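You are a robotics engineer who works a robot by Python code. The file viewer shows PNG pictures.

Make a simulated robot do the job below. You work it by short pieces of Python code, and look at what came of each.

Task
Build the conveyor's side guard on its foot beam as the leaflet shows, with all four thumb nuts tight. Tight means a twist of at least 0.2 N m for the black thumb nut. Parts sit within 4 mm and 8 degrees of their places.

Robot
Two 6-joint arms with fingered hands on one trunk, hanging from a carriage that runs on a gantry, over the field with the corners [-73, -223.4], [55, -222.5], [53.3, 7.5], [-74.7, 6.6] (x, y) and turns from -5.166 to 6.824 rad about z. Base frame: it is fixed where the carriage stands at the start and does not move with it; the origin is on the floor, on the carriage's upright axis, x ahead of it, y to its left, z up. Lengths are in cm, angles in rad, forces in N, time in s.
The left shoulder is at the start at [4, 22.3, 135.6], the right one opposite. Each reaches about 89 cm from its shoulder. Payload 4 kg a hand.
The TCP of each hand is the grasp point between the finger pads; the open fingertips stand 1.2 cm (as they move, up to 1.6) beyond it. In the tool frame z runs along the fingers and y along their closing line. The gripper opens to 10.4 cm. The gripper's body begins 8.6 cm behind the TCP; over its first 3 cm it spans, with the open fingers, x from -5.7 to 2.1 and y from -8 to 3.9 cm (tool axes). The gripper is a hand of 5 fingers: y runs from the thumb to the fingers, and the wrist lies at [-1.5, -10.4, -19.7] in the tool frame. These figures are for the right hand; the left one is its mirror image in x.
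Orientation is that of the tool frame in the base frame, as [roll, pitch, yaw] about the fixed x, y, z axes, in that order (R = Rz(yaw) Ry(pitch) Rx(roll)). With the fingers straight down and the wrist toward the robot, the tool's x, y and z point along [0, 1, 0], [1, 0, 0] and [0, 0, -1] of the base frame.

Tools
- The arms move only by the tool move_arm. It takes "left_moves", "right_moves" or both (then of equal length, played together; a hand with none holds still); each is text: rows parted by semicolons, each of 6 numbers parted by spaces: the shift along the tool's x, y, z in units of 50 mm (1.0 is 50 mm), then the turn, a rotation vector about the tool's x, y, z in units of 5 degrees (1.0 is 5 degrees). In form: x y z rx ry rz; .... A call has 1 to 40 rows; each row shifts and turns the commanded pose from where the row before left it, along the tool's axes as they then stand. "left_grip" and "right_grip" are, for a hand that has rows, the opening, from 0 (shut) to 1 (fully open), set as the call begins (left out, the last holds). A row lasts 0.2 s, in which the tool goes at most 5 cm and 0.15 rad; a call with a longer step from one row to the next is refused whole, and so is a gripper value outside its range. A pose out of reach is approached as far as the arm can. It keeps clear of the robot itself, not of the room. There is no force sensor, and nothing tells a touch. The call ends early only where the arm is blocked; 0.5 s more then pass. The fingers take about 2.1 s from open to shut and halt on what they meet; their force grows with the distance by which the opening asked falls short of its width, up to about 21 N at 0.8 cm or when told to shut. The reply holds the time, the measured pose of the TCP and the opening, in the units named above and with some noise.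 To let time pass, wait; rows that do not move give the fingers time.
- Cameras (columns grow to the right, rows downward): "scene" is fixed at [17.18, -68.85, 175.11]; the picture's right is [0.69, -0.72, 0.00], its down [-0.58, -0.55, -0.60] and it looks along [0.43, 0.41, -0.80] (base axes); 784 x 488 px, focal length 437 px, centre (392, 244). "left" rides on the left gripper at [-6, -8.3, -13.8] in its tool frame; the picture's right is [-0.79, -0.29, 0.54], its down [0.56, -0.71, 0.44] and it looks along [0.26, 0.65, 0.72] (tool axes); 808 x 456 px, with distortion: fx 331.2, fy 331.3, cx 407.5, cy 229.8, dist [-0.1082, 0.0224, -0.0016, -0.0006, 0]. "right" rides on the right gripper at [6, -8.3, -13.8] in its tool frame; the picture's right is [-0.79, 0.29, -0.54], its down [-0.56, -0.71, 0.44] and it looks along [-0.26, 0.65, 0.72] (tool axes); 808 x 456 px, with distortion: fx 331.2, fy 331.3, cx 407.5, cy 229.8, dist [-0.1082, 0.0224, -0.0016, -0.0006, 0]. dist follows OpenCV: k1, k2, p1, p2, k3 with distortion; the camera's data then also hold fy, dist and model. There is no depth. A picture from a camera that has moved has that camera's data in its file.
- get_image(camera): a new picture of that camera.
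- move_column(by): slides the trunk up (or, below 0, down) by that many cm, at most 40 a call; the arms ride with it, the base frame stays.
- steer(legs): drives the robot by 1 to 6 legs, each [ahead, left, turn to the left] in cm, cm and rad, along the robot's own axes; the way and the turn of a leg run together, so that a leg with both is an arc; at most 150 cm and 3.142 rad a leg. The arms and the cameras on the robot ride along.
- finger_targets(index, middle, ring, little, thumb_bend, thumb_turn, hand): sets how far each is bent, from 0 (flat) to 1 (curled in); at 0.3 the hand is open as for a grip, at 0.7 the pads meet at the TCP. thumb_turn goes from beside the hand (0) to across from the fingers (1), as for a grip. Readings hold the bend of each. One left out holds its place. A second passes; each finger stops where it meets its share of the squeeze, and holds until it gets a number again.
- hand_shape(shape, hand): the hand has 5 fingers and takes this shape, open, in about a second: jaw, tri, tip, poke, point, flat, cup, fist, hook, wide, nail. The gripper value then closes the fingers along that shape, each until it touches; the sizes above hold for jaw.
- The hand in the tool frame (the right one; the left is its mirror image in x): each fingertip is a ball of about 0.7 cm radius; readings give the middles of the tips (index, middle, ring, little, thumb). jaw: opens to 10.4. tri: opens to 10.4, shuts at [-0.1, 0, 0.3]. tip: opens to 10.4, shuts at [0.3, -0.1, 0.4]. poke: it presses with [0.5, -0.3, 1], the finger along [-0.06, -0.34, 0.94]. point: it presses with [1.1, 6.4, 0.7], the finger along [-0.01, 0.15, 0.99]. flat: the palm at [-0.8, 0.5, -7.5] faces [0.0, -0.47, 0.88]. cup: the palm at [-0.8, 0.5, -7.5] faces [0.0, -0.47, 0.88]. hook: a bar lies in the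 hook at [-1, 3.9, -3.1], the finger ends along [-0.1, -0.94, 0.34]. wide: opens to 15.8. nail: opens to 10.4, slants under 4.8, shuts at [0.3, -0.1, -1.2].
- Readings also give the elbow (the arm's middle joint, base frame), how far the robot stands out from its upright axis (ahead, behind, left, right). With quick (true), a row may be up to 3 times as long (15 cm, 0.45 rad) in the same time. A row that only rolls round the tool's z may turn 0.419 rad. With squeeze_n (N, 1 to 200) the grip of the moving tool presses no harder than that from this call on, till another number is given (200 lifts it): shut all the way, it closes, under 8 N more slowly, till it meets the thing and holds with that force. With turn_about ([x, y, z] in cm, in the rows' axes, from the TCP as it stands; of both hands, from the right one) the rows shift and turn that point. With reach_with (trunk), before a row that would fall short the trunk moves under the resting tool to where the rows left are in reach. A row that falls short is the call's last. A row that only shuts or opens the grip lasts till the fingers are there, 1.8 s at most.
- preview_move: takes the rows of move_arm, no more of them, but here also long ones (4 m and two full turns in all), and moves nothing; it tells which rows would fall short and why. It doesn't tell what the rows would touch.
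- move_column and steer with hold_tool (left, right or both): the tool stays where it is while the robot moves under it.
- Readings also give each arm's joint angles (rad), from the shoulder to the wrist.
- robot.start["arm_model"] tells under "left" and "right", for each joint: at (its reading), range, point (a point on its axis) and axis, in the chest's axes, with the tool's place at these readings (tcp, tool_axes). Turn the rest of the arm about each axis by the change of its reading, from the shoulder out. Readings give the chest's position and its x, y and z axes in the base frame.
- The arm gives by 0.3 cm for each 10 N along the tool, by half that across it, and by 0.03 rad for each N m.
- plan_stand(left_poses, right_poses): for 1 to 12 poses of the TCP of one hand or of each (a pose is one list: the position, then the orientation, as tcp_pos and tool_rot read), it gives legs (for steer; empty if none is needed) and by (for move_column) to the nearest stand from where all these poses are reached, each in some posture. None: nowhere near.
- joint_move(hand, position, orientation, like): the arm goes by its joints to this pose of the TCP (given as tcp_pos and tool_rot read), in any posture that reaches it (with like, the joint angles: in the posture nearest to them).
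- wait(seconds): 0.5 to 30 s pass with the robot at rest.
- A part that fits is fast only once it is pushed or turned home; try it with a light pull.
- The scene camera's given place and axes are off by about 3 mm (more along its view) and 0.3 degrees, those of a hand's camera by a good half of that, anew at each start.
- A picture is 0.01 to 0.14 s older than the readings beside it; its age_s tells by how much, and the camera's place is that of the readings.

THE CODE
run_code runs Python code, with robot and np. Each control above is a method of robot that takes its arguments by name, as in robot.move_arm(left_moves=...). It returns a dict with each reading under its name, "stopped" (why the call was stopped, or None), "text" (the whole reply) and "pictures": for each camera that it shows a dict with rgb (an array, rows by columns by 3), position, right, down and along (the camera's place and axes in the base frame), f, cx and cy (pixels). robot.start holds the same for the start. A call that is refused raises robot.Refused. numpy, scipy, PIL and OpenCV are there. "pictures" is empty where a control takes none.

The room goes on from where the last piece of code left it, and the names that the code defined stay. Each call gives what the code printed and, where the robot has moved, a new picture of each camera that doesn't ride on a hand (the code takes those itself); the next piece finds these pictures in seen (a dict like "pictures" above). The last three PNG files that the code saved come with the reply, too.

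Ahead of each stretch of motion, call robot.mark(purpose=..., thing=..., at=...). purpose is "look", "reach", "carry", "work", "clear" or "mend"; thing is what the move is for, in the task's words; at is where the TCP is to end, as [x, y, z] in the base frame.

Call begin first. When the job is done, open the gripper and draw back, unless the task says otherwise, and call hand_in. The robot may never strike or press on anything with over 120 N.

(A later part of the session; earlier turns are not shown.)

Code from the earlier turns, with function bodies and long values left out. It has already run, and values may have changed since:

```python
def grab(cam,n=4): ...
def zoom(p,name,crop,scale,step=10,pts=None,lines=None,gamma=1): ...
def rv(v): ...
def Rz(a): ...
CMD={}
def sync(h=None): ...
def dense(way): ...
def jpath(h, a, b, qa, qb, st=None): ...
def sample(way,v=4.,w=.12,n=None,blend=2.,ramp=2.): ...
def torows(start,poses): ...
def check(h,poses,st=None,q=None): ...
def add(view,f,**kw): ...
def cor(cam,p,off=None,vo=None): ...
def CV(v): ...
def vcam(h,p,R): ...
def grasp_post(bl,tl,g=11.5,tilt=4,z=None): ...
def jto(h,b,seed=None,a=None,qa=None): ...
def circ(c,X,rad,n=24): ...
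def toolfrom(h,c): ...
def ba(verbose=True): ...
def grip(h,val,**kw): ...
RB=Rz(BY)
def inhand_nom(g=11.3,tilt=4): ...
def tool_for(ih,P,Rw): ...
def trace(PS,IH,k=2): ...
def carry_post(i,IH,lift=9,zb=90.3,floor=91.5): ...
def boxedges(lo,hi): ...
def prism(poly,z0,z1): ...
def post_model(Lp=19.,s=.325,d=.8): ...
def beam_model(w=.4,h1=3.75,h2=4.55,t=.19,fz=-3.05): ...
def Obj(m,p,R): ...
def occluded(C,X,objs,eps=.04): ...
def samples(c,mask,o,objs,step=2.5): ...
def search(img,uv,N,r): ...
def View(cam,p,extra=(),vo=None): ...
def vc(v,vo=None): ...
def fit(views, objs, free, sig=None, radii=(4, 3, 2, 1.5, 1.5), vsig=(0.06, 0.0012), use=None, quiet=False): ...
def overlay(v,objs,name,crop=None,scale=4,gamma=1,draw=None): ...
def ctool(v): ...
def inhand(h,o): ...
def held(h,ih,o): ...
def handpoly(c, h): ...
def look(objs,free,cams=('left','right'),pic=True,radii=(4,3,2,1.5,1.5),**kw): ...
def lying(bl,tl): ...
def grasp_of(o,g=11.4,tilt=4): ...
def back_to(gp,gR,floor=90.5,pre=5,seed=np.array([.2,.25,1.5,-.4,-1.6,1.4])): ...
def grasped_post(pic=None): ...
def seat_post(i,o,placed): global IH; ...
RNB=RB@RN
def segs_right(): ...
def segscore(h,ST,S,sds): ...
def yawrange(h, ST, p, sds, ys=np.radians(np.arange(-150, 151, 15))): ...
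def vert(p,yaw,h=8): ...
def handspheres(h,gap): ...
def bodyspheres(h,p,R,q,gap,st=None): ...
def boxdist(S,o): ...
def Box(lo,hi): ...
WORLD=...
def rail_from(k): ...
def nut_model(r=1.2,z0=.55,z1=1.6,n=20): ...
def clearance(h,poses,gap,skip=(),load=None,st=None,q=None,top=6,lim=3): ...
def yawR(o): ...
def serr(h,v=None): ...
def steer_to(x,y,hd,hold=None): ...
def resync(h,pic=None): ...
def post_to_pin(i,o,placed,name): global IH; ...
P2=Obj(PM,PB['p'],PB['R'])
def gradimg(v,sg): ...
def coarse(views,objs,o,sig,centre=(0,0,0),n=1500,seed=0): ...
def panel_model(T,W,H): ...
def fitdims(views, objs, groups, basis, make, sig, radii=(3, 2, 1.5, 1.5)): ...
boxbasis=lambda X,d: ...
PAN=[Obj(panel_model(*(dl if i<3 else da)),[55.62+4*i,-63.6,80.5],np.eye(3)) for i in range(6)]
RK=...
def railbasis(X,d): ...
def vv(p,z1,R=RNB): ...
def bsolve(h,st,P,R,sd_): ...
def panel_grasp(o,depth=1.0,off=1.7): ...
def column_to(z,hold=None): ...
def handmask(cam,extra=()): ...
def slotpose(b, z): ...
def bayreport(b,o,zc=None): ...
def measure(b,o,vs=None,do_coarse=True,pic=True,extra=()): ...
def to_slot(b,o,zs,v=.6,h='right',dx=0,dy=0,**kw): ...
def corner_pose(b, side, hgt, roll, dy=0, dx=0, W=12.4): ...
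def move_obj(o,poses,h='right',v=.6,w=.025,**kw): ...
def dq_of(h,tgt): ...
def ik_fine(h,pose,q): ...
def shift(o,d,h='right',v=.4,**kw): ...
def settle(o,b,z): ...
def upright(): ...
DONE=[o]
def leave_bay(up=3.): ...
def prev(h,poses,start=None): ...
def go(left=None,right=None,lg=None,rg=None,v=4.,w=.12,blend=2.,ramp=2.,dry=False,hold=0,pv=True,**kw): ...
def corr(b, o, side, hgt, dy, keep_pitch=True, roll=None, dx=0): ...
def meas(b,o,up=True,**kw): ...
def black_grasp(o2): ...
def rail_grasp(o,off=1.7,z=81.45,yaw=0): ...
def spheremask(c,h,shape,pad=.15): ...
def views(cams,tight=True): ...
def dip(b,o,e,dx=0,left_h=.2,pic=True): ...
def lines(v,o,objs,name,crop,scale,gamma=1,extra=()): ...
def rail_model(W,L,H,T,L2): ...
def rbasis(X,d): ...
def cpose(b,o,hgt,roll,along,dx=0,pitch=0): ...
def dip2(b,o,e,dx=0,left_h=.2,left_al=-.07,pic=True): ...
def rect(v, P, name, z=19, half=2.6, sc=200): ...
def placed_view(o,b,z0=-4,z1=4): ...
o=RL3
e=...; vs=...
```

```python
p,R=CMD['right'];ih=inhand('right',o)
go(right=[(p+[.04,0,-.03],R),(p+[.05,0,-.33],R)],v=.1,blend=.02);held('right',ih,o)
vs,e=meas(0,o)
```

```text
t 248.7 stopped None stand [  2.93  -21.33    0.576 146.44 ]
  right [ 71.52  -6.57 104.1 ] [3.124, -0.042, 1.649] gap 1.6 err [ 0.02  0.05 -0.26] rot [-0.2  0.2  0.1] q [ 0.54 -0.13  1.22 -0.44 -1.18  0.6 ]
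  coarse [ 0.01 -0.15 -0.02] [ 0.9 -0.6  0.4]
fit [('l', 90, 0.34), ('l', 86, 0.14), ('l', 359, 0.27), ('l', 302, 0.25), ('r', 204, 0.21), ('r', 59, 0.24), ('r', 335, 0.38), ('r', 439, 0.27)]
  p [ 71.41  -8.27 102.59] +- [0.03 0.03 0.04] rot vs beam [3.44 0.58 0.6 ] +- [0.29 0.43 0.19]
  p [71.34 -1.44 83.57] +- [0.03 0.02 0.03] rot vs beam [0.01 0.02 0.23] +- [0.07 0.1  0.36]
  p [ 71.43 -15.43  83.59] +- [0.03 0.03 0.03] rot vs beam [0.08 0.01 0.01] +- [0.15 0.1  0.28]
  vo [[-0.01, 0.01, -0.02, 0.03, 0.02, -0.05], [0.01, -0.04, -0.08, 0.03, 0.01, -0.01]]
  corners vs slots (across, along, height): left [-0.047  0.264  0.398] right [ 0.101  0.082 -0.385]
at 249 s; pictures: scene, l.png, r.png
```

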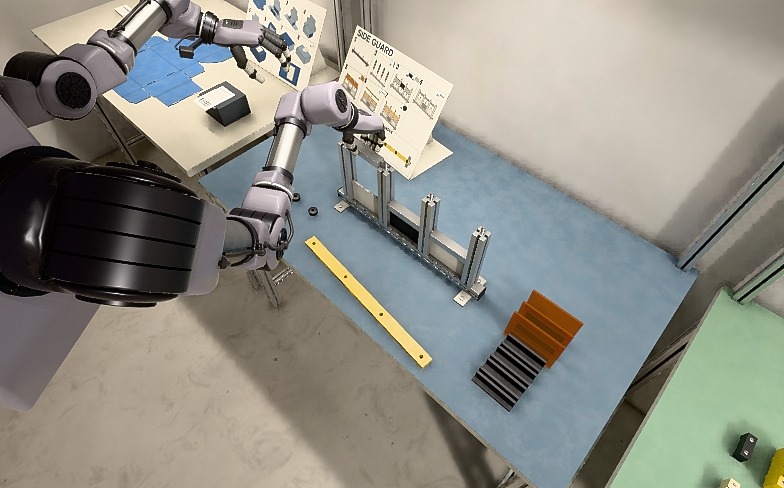

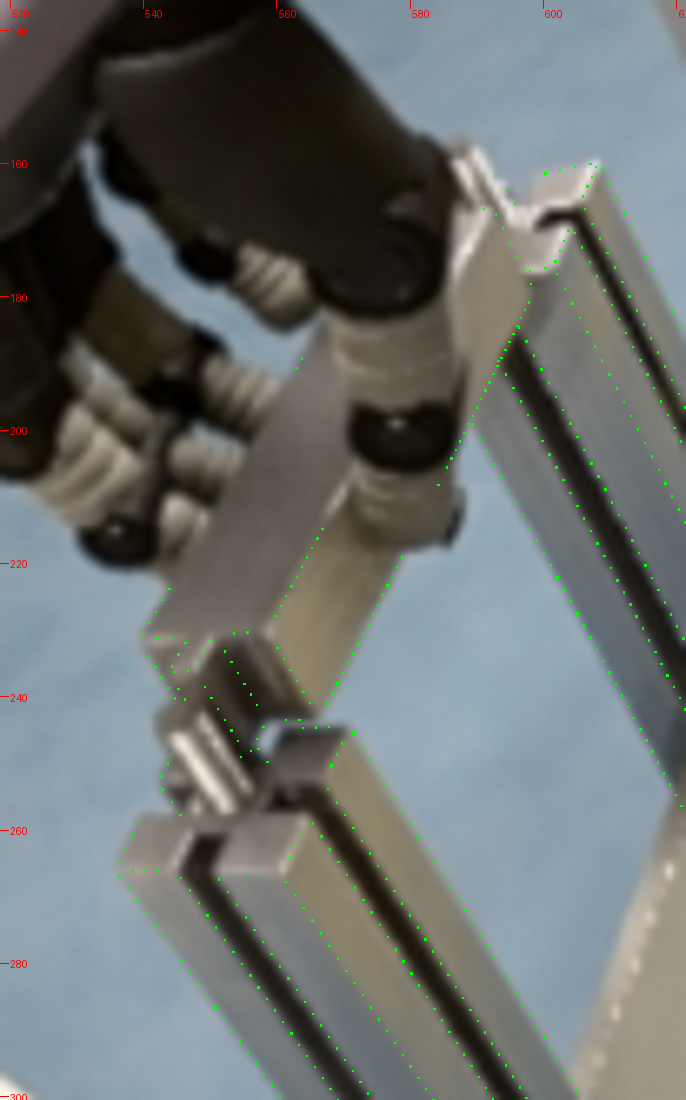

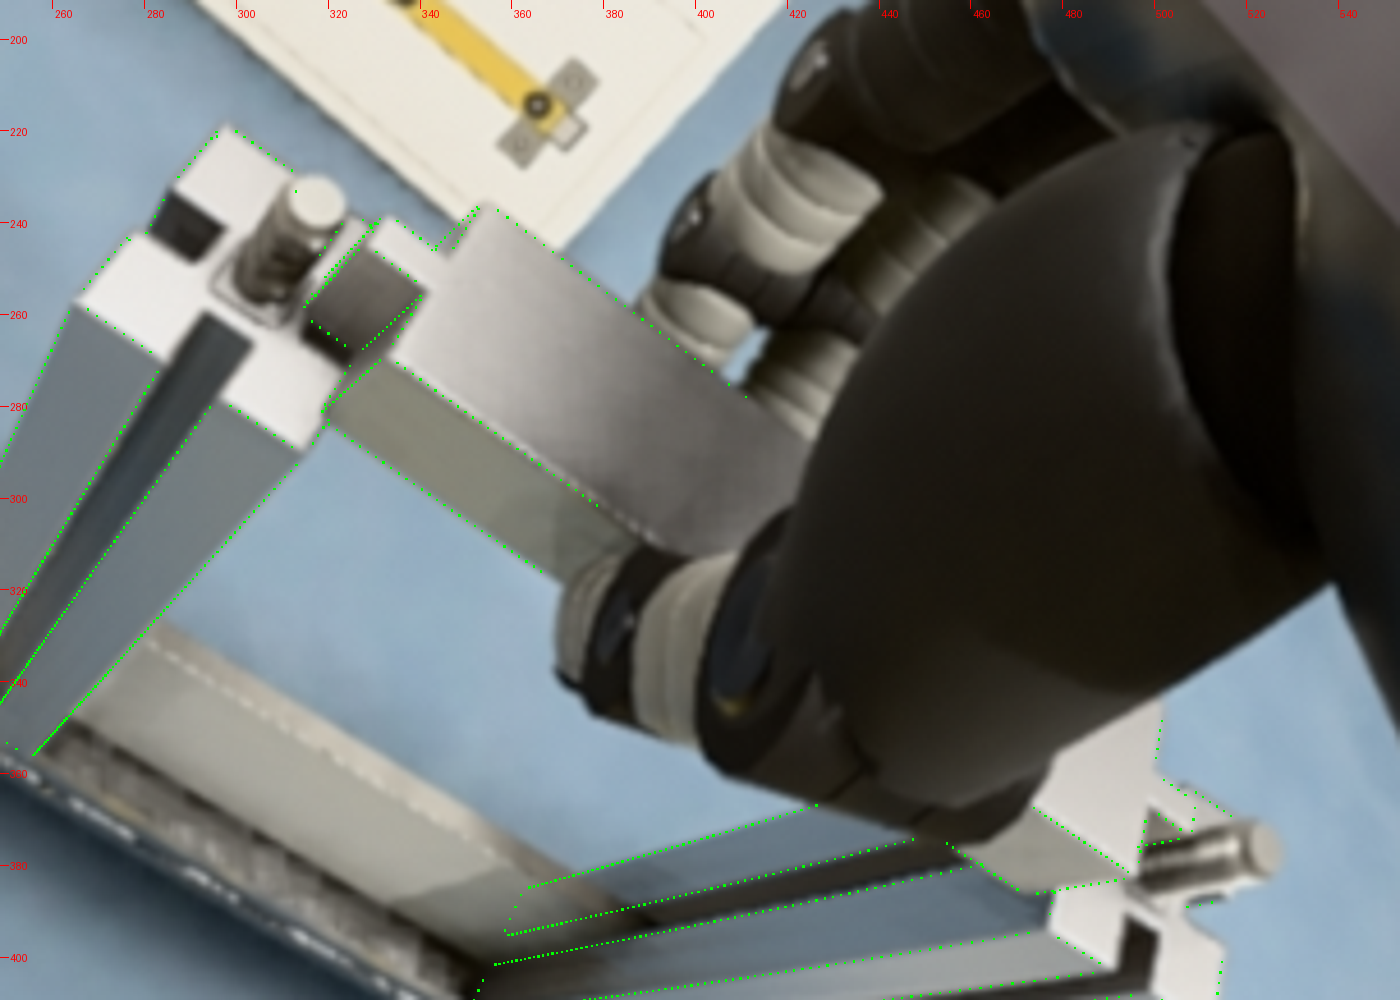

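```python
Lc=o['p']+o['R']@[0,-4,0];dR=rv([0,0,np.radians(-.45)])
move_obj(o,[(Lc+dR@(o['p']-Lc)+[0,-.32,-.22],dR@o['R'])],v=.2,w=.01)
vs,e=meas(0,o,pic=False)
if -.03<e[0,0]<.085 and e[0,1]<0 and e[0,2]>0:
    shift(o,np.array([0,0,-.65]),v=.2)
    vs,e=meas(0,o)
```

```text
t 249.7 stopped None stand [  2.93  -21.33    0.576 146.44 ]
  right [ 71.64  -6.93 103.78] [3.124, -0.042, 1.649] gap 1.6 err [ 0.1   0.01 -0.36] rot [-0.2  0.2  0.5] q [ 0.54 -0.13  1.22 -0.43 -1.17  0.59]
  coarse [-0.14 -0.    0.01] [ 0.1 -0.5  0.3]
fit [('l', 90, 0.32), ('l', 83, 0.16), ('l', 365, 0.25), ('l', 296, 0.23), ('r', 204, 0.21), ('r', 56, 0.18), ('r', 348, 0.37), ('r', 452, 0.28)]
  p [ 71.44  -8.57 102.4 ] +- [0.03 0.03 0.04] rot vs beam [3.36 0.48 0.47] +- [0.29 0.43 0.18]
  p [71.32 -1.43 83.57] +- [0.03 0.02 0.03] rot vs beam [0.02 0.05 0.11] +- [0.07 0.1  0.33]
  p [ 71.42 -15.44  83.6 ] +- [0.02 0.03 0.03] rot vs beam [0.39 0.02 0.02] +- [0.15 0.1  0.27]
  vo [[-0.02, 0.0, -0.03, 0.01, -0.01, -0.07], [0.03, -0.1, 0.05, -0.07, -0.03, 0.01]]
  corners vs slots (across, along, height): left [ 0.002 -0.034  0.195] right [ 0.117 -0.104 -0.578]
  dq mrad [ -3.4   1.4 -16.1  -2.1  18.1   8.1]
t 251.2 stopped None stand [  2.94  -21.33    0.576 146.44 ]
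  right [ 71.45  -6.89 103.2 ] [3.124, -0.042, 1.649] gap 1.6 err [-0.09  0.05 -0.29] rot [-0.2  0.2  0.5] q [ 0.53 -0.13  1.21 -0.44 -1.16  0.6 ]
  coarse [-0.1   0.02 -0.01] [ 0.5 -0.8  0.3]
fit [('l', 81, 0.33), ('l', 84, 0.12), ('l', 366, 0.25), ('l', 297, 0.24), ('r', 194, 0.19), ('r', 56, 0.2), ('r', 360, 0.38), ('r', 452, 0.25)]
  p [ 71.39  -8.53 101.81] +- [0.03 0.03 0.04] rot vs beam [3.28 0.39 0.5 ] +- [0.3  0.45 0.19]
  p [71.32 -1.42 83.57] +- [0.03 0.02 0.03] rot vs beam [-0.02  0.    0.08] +- [0.07 0.1  0.32]
  p [ 71.42 -15.43  83.6 ] +- [0.02 0.03 0.03] rot vs beam [ 0.37 -0.04 -0.05] +- [0.15 0.1  0.26]
  vo [[-0.01, 0.01, -0.03, 0.0, 0.0, -0.07], [0.05, -0.06, -0.0, -0.02, -0.01, 0.03]]
  corners vs slots (across, along, height): left [-0.032 -0.01  -0.407] right [ 0.093 -0.081 -1.161]
at 251 s; pictures: scene, l.png, r.png
```

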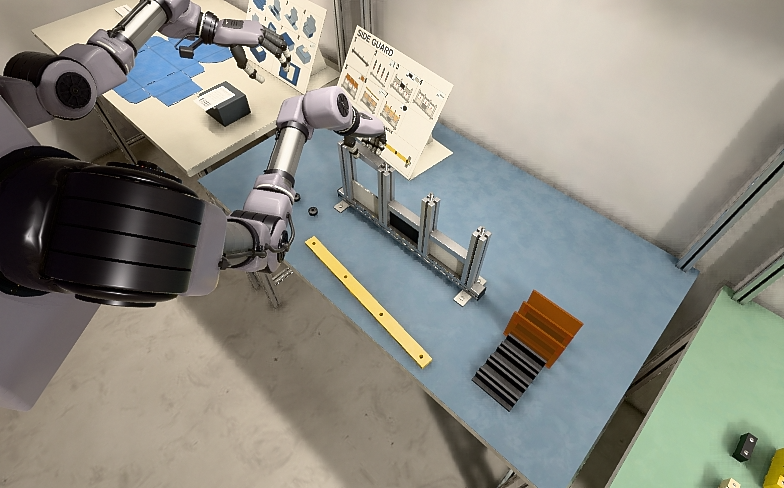

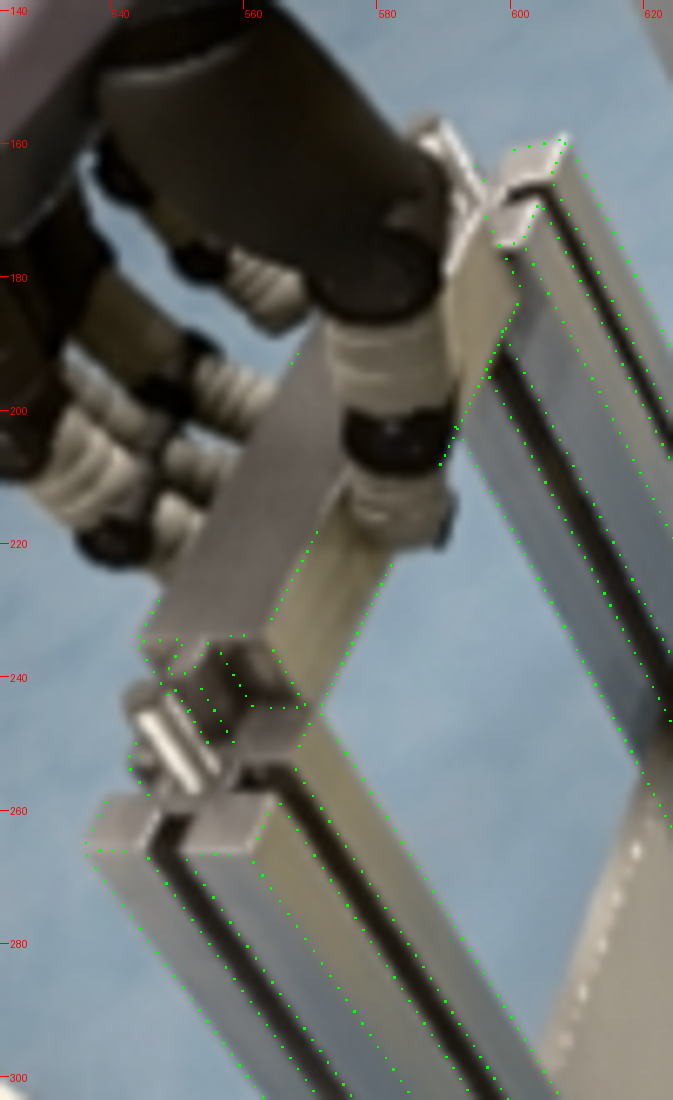

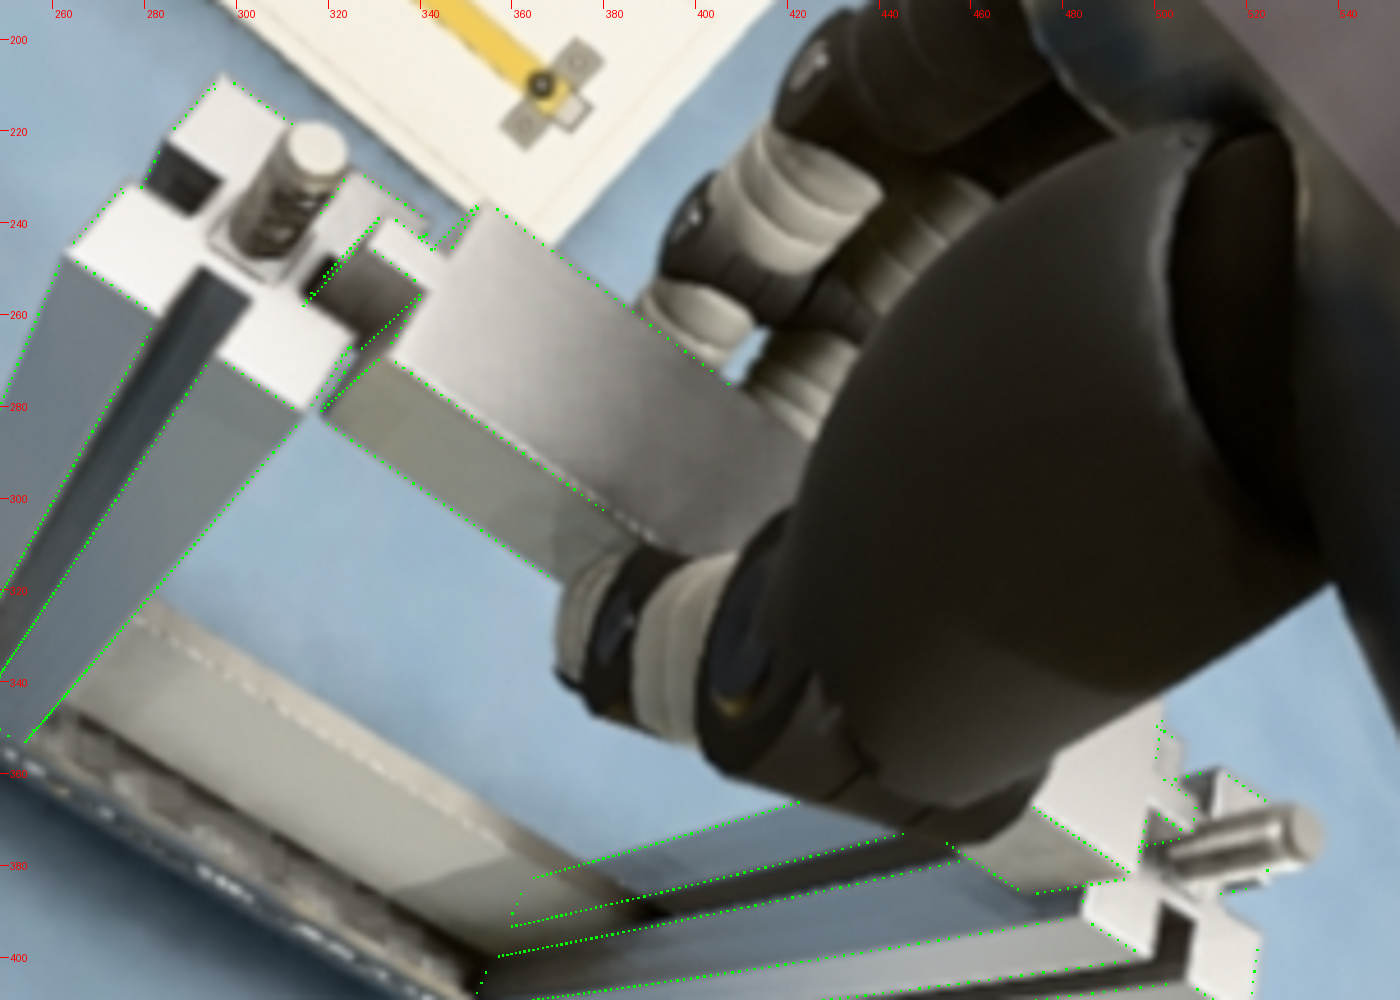

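```python
upright();c,Rb=slotpose(0,102.6);ih=inhand('right',o)
PP=[(np.r_[c[:2]+[.02,-.02],100.9],Rb@rv([np.radians(.3),0,0])),(np.r_[c[:2]+[.02,-.02],99.],Rb),(np.r_[c[:2]+[.02,-.02],90.65],Rb)]
PS=go(right=[tool_for(ih,*P) for P in PP],dry=True,v=1.0);clearance('right',PS['right'],1.8)
r=prev('right',PS['right']);assert 'every row is in reach' in r['text']
move_obj(o,PP,v=1.0)
vs=placed_view(o,0)
g=panel_grasp(PAN[3]);g=(g[0],Rz(np.radians(5))@RNB);print(g[0])
p,R=CMD['right']
W=[(p+[0,0,4],R),(np.array([69.5,-7,106.8]),R),(np.array([65,-20,106]),R),(np.array([63.5,-42,98]),g[1]),(g[0]+[-1,8,4.5],g[1]),(g[0]+[0,0,2.6],g[1])]
PS=go(right=W,dry=True,v=4);clearance('right',PS['right'],4.2)
```

```text
right n 14 margin 0.26 smin 0.24 dq 0.05 q [ 0.57 -0.12  0.74 -0.62 -0.81  0.86]
  preview: every row is in reach
right fingertips at the last pose, as now bent (base frame): [[73.1, -5.9, 91.6], [73.2, -7.6, 91.6], [73.2, -9.3, 92.0], [73.0, -11.1, 93.3], [69.9, -6.8, 91.6]]
  clearance: [('low1', 'tip', 1.0, 13), ('post1', 'palm', 1.5, 11), ('post1', 'finger', 1.6, 10), ('post2', 'palm', 1.7, 12), ('post2', 'finger', 1.9, 10), ('post2', 'tip', 1.9, 3)]
  preview: every row is in reach
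right fingertips at the last pose, as now bent (base frame): [[73.1, -5.9, 91.6], [73.2, -7.6, 91.6], [73.2, -9.3, 92.0], [73.0, -11.1, 93.3], [69.9, -6.8, 91.6]]
t 254.5 stopped None stand [  2.93  -21.33    0.576 146.44 ]
  right [71.68 -6.71 91.99] [3.115, 0.016, 1.634] gap 1.6 err [ 0.13  0.05 -0.25] rot [-0.2 -0.1  0.2] q [ 0.58 -0.11  0.72 -0.63 -0.8   0.87]
[ 67.804 -61.723  89.785]
right n 21 margin 0.23 smin 0.16 dq 0.17 q [-0.43  0.98  1.32  0.74 -0.4   0.53]
  preview: every row is in reach
right fingertips at the last pose, as now bent (base frame): [[69.5, -60.9, 91.8], [69.6, -62.5, 91.8], [69.7, -64.2, 92.2], [69.6, -66.1, 93.4], [66.2, -61.9, 91.9]]
  clearance: [('pan4', 'tip', 1.0, 20), ('post4', 'tip', 1.4, 15), ('post4', 'finger', 1.4, 15), ('post2', 'tip', 1.4, 6), ('post1', 'palm', 1.5, 0), ('post1', 'finger', 1.6, 0)]
at 255 s; pictures: scene, l.png, r.png
```

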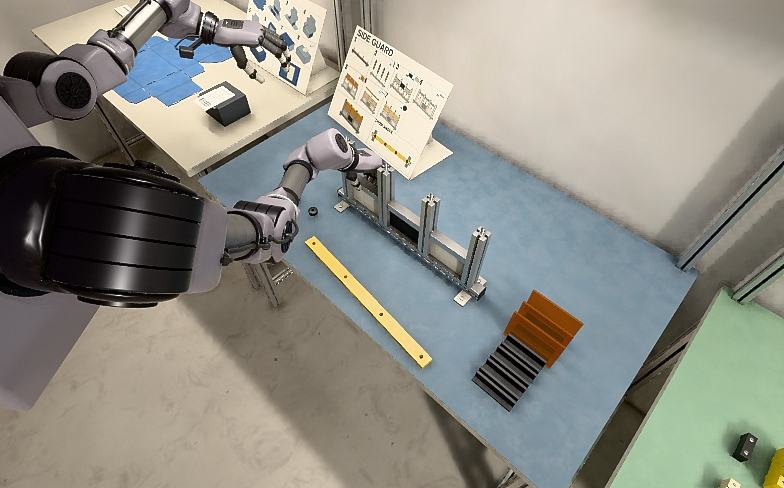

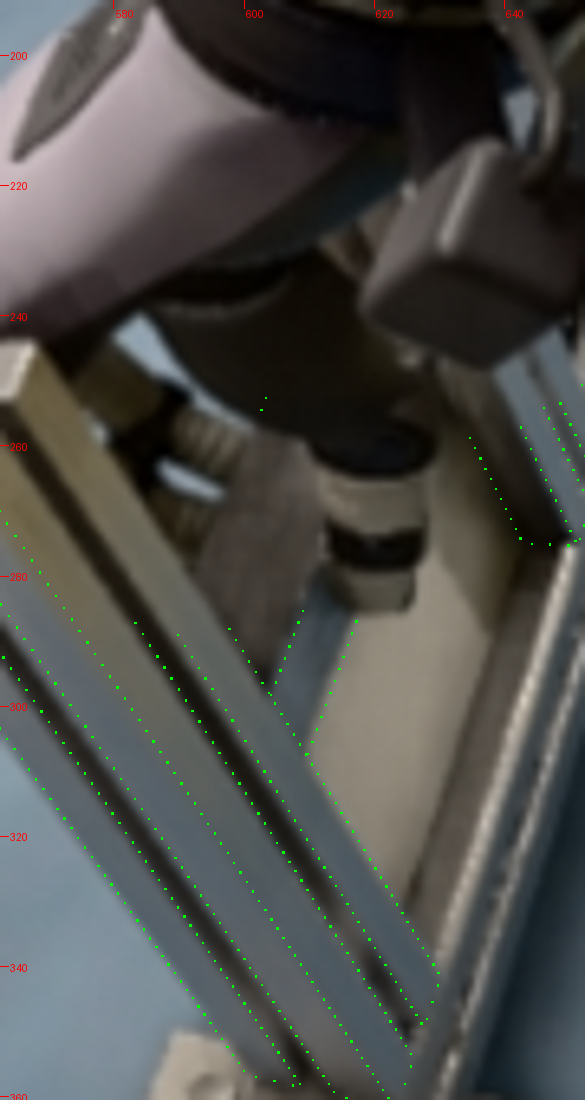

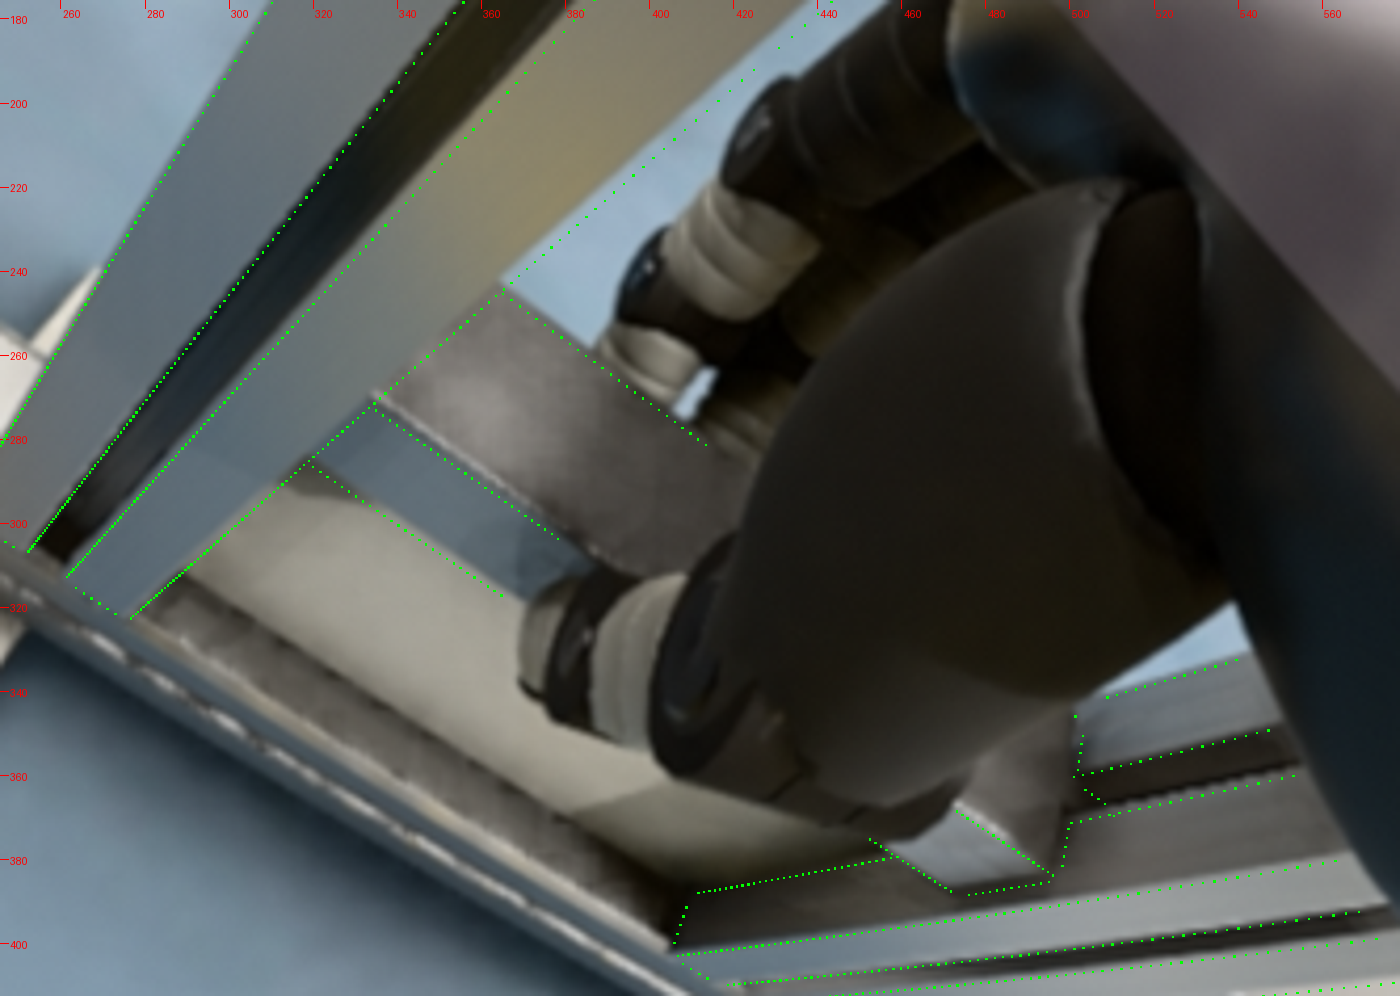

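```python
settle(o,0,90.62);DONE.append(o);WORLD['mid1']=o
robot.mark(purpose='clear',thing='third rail',at=[69.5,-7,106.8])
grip('right',.4)
go(right=[(p+[0,0,4],R),(np.array([69.5,-7,107.]),R)],v=3.5)
robot.mark(purpose='reach',thing='first amber panel',at=g[0].tolist())
W=[(np.array([64.5,-20,106.5]),R),(np.array([63.,-42,98]),g[1]),(g[0]+[-1,8,4.5],g[1]),(g[0]+[0,0,2.6],g[1])]
PS=go(right=W,dry=True,v=4.5);clearance('right',PS['right'],3)
go(right=W,v=4.5,rg=.23)
o=PAN[3];vs=views(('right',));objs=PAN[3:]+[RK]
coarse(vs,objs,o,[.1,.05,.05,.005,.03,.02],(0,0,1),n=600)
fit(vs,objs,PAN[3:],use=PAN[3:],sig=[.12,.2,.08,.01,.03,.02],radii=(3,2,1.5,1.5));overlay(vs[0],objs,'r.png',(240,120,560,440),4,draw=PAN[3:])
print(panel_grasp(o)[0])
```

```text
t 256.0 stopped None stand [  2.94  -21.33    0.576 146.44 ]
  right [71.72 -6.68 92.04] [3.114, 0.016, 1.633] gap 4.04 err [ 0.17  0.08 -0.2 ] rot [-0.2 -0.2  0.1] q [ 0.58 -0.12  0.72 -0.63 -0.8   0.87]
  tips [[0.78, 2.82, 0.52], [-0.97, 2.83, 0.41], [-2.78, 2.81, 0.13], [-4.93, 2.91, -1.19], [0.02, -2.87, 0.32]] bend [0.53, 0.54, 0.54, 0.54, 0.54, 1.0]
t 257.8 stopped None stand [  2.94  -21.32    0.576 146.44 ]
  right [ 69.44  -6.92 106.8 ] [3.114, 0.016, 1.633] gap 4.09 err [-0.06  0.08 -0.2 ] rot [-0.2 -0.2  0.1] q [ 0.52 -0.19  1.33 -0.53 -1.28  0.56]
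right n 16 margin 0.22 smin 0.16 dq 0.15 q [-0.43  0.98  1.32  0.74 -0.4   0.53]
  preview: every row is in reach
right fingertips at the last pose, as now bent (base frame): [[70.7, -60.7, 91.7], [70.9, -62.5, 91.8], [71.1, -64.3, 92.1], [71.4, -66.3, 93.4], [65.1, -62.0, 91.9]]
  clearance: [('pan4', 'tip', 1.4, 15), ('pan3', 'tip', 1.7, 15), ('post4', 'tip', 2.0, 10), ('post4', 'finger', 2.0, 10), ('post2', 'tip', 2.2, 2), ('post3', 'tip', 2.9, 6)]
t 261.5 stopped None stand [  2.94  -21.32    0.576 146.44 ]
  right [ 68.23 -61.53  92.19] [3.14, 0.005, 1.667] gap 2.61 err [ 0.43  0.19 -0.19] rot [-0.3 -0.1  0.1] q [-0.4   0.97  1.3   0.74 -0.41  0.49]
  coarse [ 0.18 -0.    0.03] [0.1 4.  2.2]
fit [('r', 183, 0.17), ('r', 118, 0.2), ('r', 112, 0.12)]
  p [ 67.79 -63.41  80.53] +- [0.06 0.06 0.07] rot vs beam [ 0.05  3.99 -0.19] +- [0.19 0.28 0.25]
  p [ 71.82 -63.38  80.52] +- [0.1  0.06 0.08] rot vs beam [ 0.18  0.18 -0.61] +- [0.22 0.62 0.78]
  p [ 75.85 -63.35  80.56] +- [0.1  0.06 0.08] rot vs beam [-0.04  0.02 -0.59] +- [0.2  0.72 0.84]
  vo [[-0.01, 0.03, 0.01, 0.01, 0.01, 0.01]]
[ 68.47  -61.718  89.815]
at 261 s; pictures: scene, r.png
```

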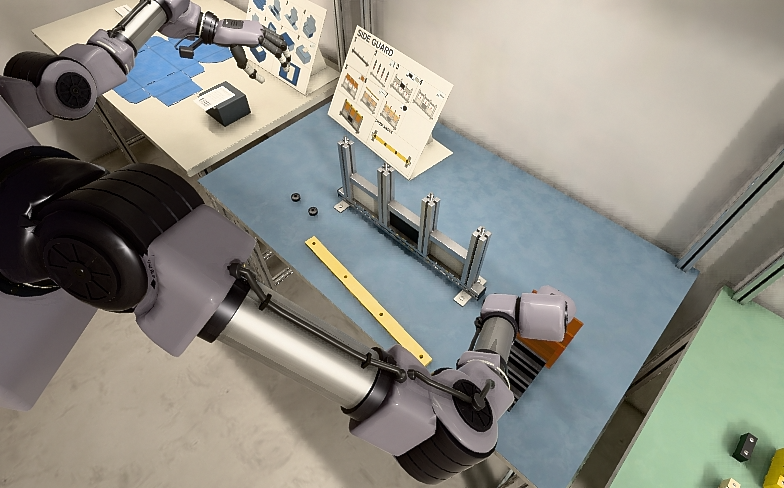

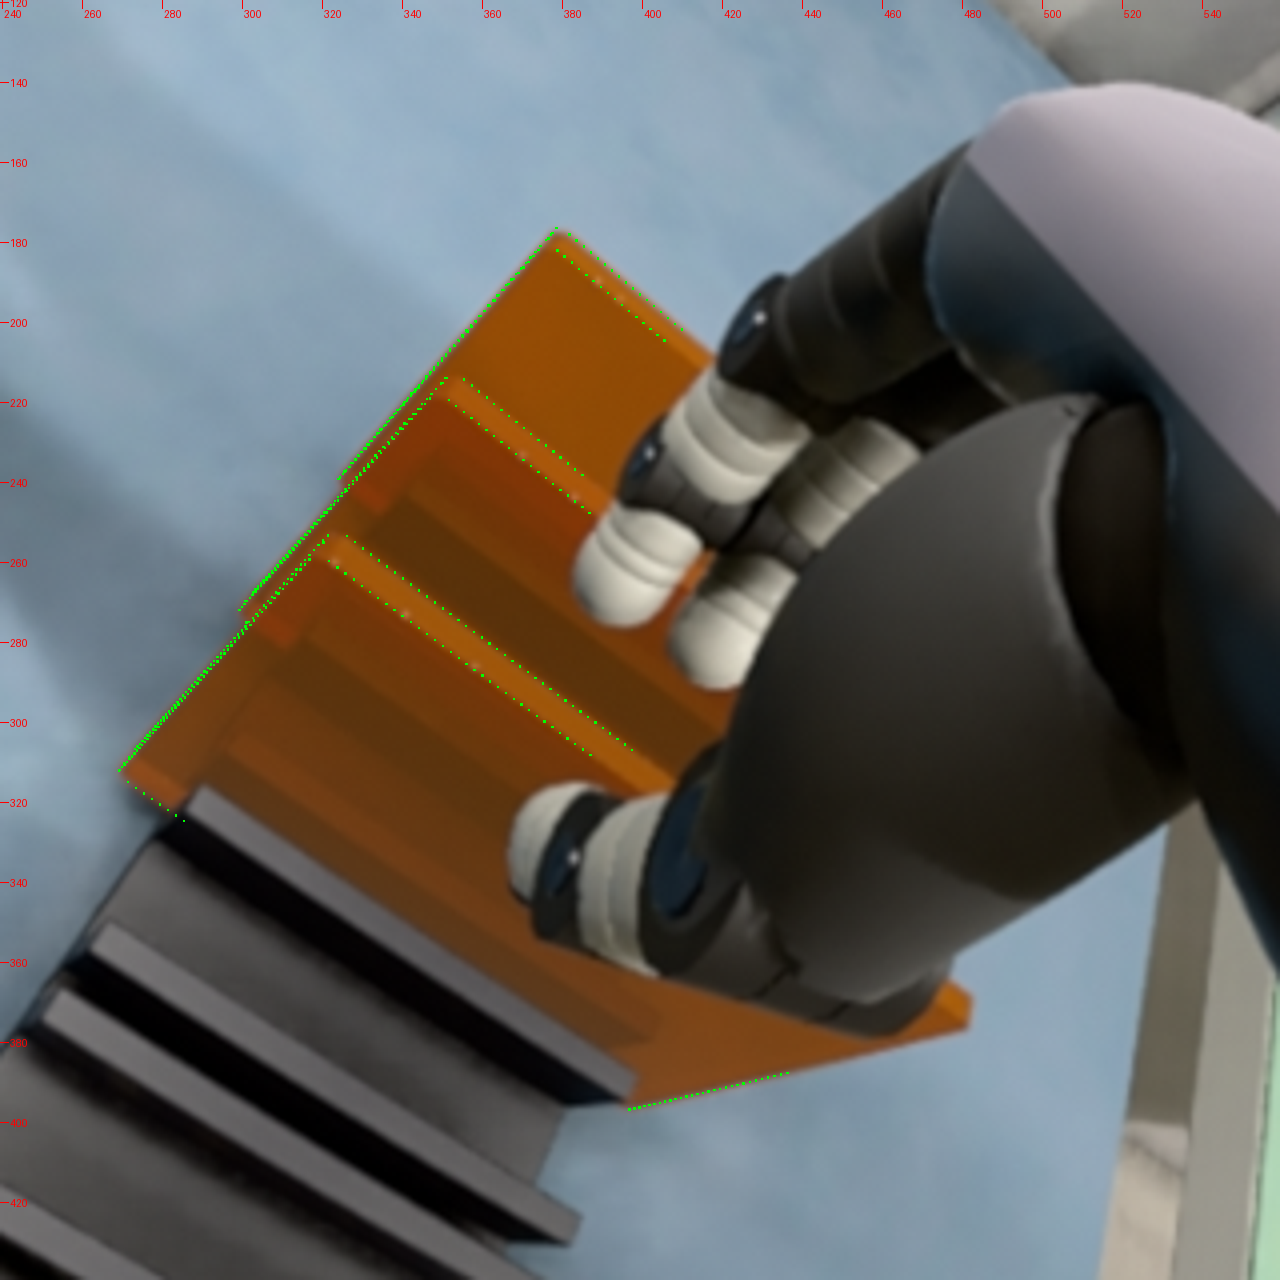

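```python
p,R=CMD['right'];g=(np.array([67.85,-61.8,89.9]),R);WORLD.pop('pan3',None)
go(right=[g],v=1.0)
grip('right',0)
robot.mark(purpose='carry',thing='first amber panel',at=[71.4,-6.7,101.9])
o['R']=rv([0,np.radians(1.5),0])@RB
ih=inhand('right',o)
go(right=[(g[0]+[0,0,3.3],R)],v=1.1);held('right',ih,o)
vs=views(('right',))
coarse(vs,objs,o,[.1,.1,.1,.02,.04,.1],(0,1.7,9),n=2000)
fit(vs,objs,[o],use=[o],sig=[.3,.15,.15,.05,.1,.1],radii=(2.5,2,1.5,1.2));overlay(vs[0],objs,'r.png',(240,120,560,440),4,draw=PAN[3:])
ih=inhand('right',o);print(ih)
```

```text
clock: 263.0
left_tcp_pos: [64.98, 14.42, 118.09]
left_tool_rot: [2.692, -0.022, 0.847]
left_finger_gap: 5.35
left_shape: jaw
left_bend: [0.49, 0.49, 0.49, 0.5, 0.5, 1.0]
left_fingertips: [[-0.94, 3.33, 0.35], [1.03, 3.32, 0.34], [2.96, 3.48, -0.01], [4.99, 3.36, -1.14], [-0.03, -3.54, 0.3]]
left_joint angles: [1.136, -0.188, 0.0, 0.576, 0.927, -1.255, -1.25]
left_elbow: [24.75, 11.48, 135.03]
right_tcp_pos: [68.79, -61.64, 90.55]
right_tool_rot: [3.115, 0.011, 1.671]
right_finger_gap: 2.63
right_shape: jaw
right_bend: [0.61, 0.64, 0.61, 0.61, 0.59, 1.0]
right_fingertips: [[0.67, 1.9, 0.44], [-0.99, 1.59, 0.17], [-2.7, 1.92, -0.04], [-4.71, 2.05, -1.19], [-0.02, -1.96, 0.33]]
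right_joint angles: [-0.337, 0.908, 0.0, 1.229, 0.756, -0.389, 0.386]
right_elbow: [29.54, -62.92, 125.37]
right joints allow a turn about the tool's z of: [2.094, 0.0]
trunk travel left (down, up): [-63.7, 16.3]
robot x, y, heading: [2.99, -21.06, 0.577]
stands out: [78.0, 9.4, 28.7, 76.6]
chest position: [3.02, -21.35, 146.46]
chest axes: [[0.8386, 0.5447, 0.0007], [-0.5447, 0.8386, -0.0009], [-0.0011, 0.0003, 1.0]]
t 263.0 stopped None stand [  3.02  -21.35    0.576 146.46 ]
  right [ 68.79 -61.64  90.55] [3.115, 0.011, 1.671] gap 2.63 err [0.94 0.16 0.65] rot [-0.5 -1.6  0.3] q [-0.34  0.91  1.23  0.76 -0.39  0.39]
Traceback (most recent call last):
  File "code155", line 2, in <module>
    go(right=[g],v=1.0)
    ~~^^^^^^^^^^^^^^^^^
  File "code85", line 31, in go
    print(r['text']);show(r,list(PS));raise Exception('move ended short')
                                      ^^^^^^^^^^^^^^^^^^^^^^^^^^^^^^^^^^^
Exception: move ended short
at 263 s; pictures: scene
```

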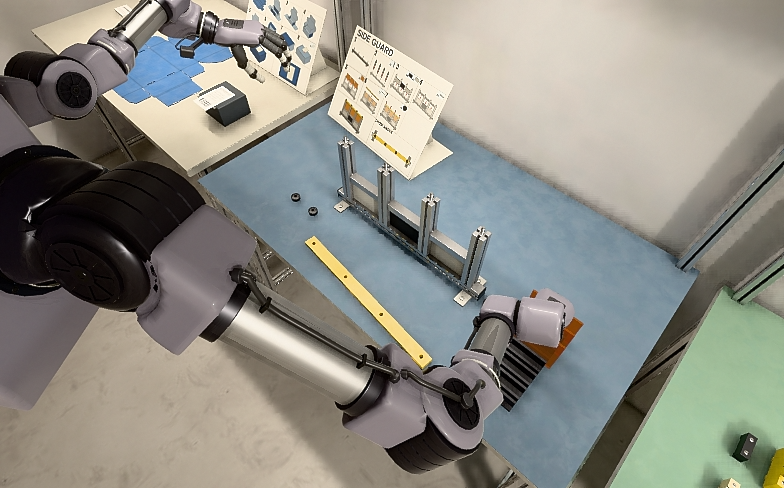

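```python
pr=grab('right',3);zoom(pr,'r.png',(240,120,600,440),4,20);pl=grab('left',3);zoom(pl,'l.png',(620,0,808,160),7,20);ps=grab('scene',3);zoom(ps,'s.png',(430,260,620,420),7,20)
print(toolfrom('right',pr)[0])
```

```text
[ 68.775 -61.746  90.619]
at 263 s; pictures: r.png, l.png, s.png
```

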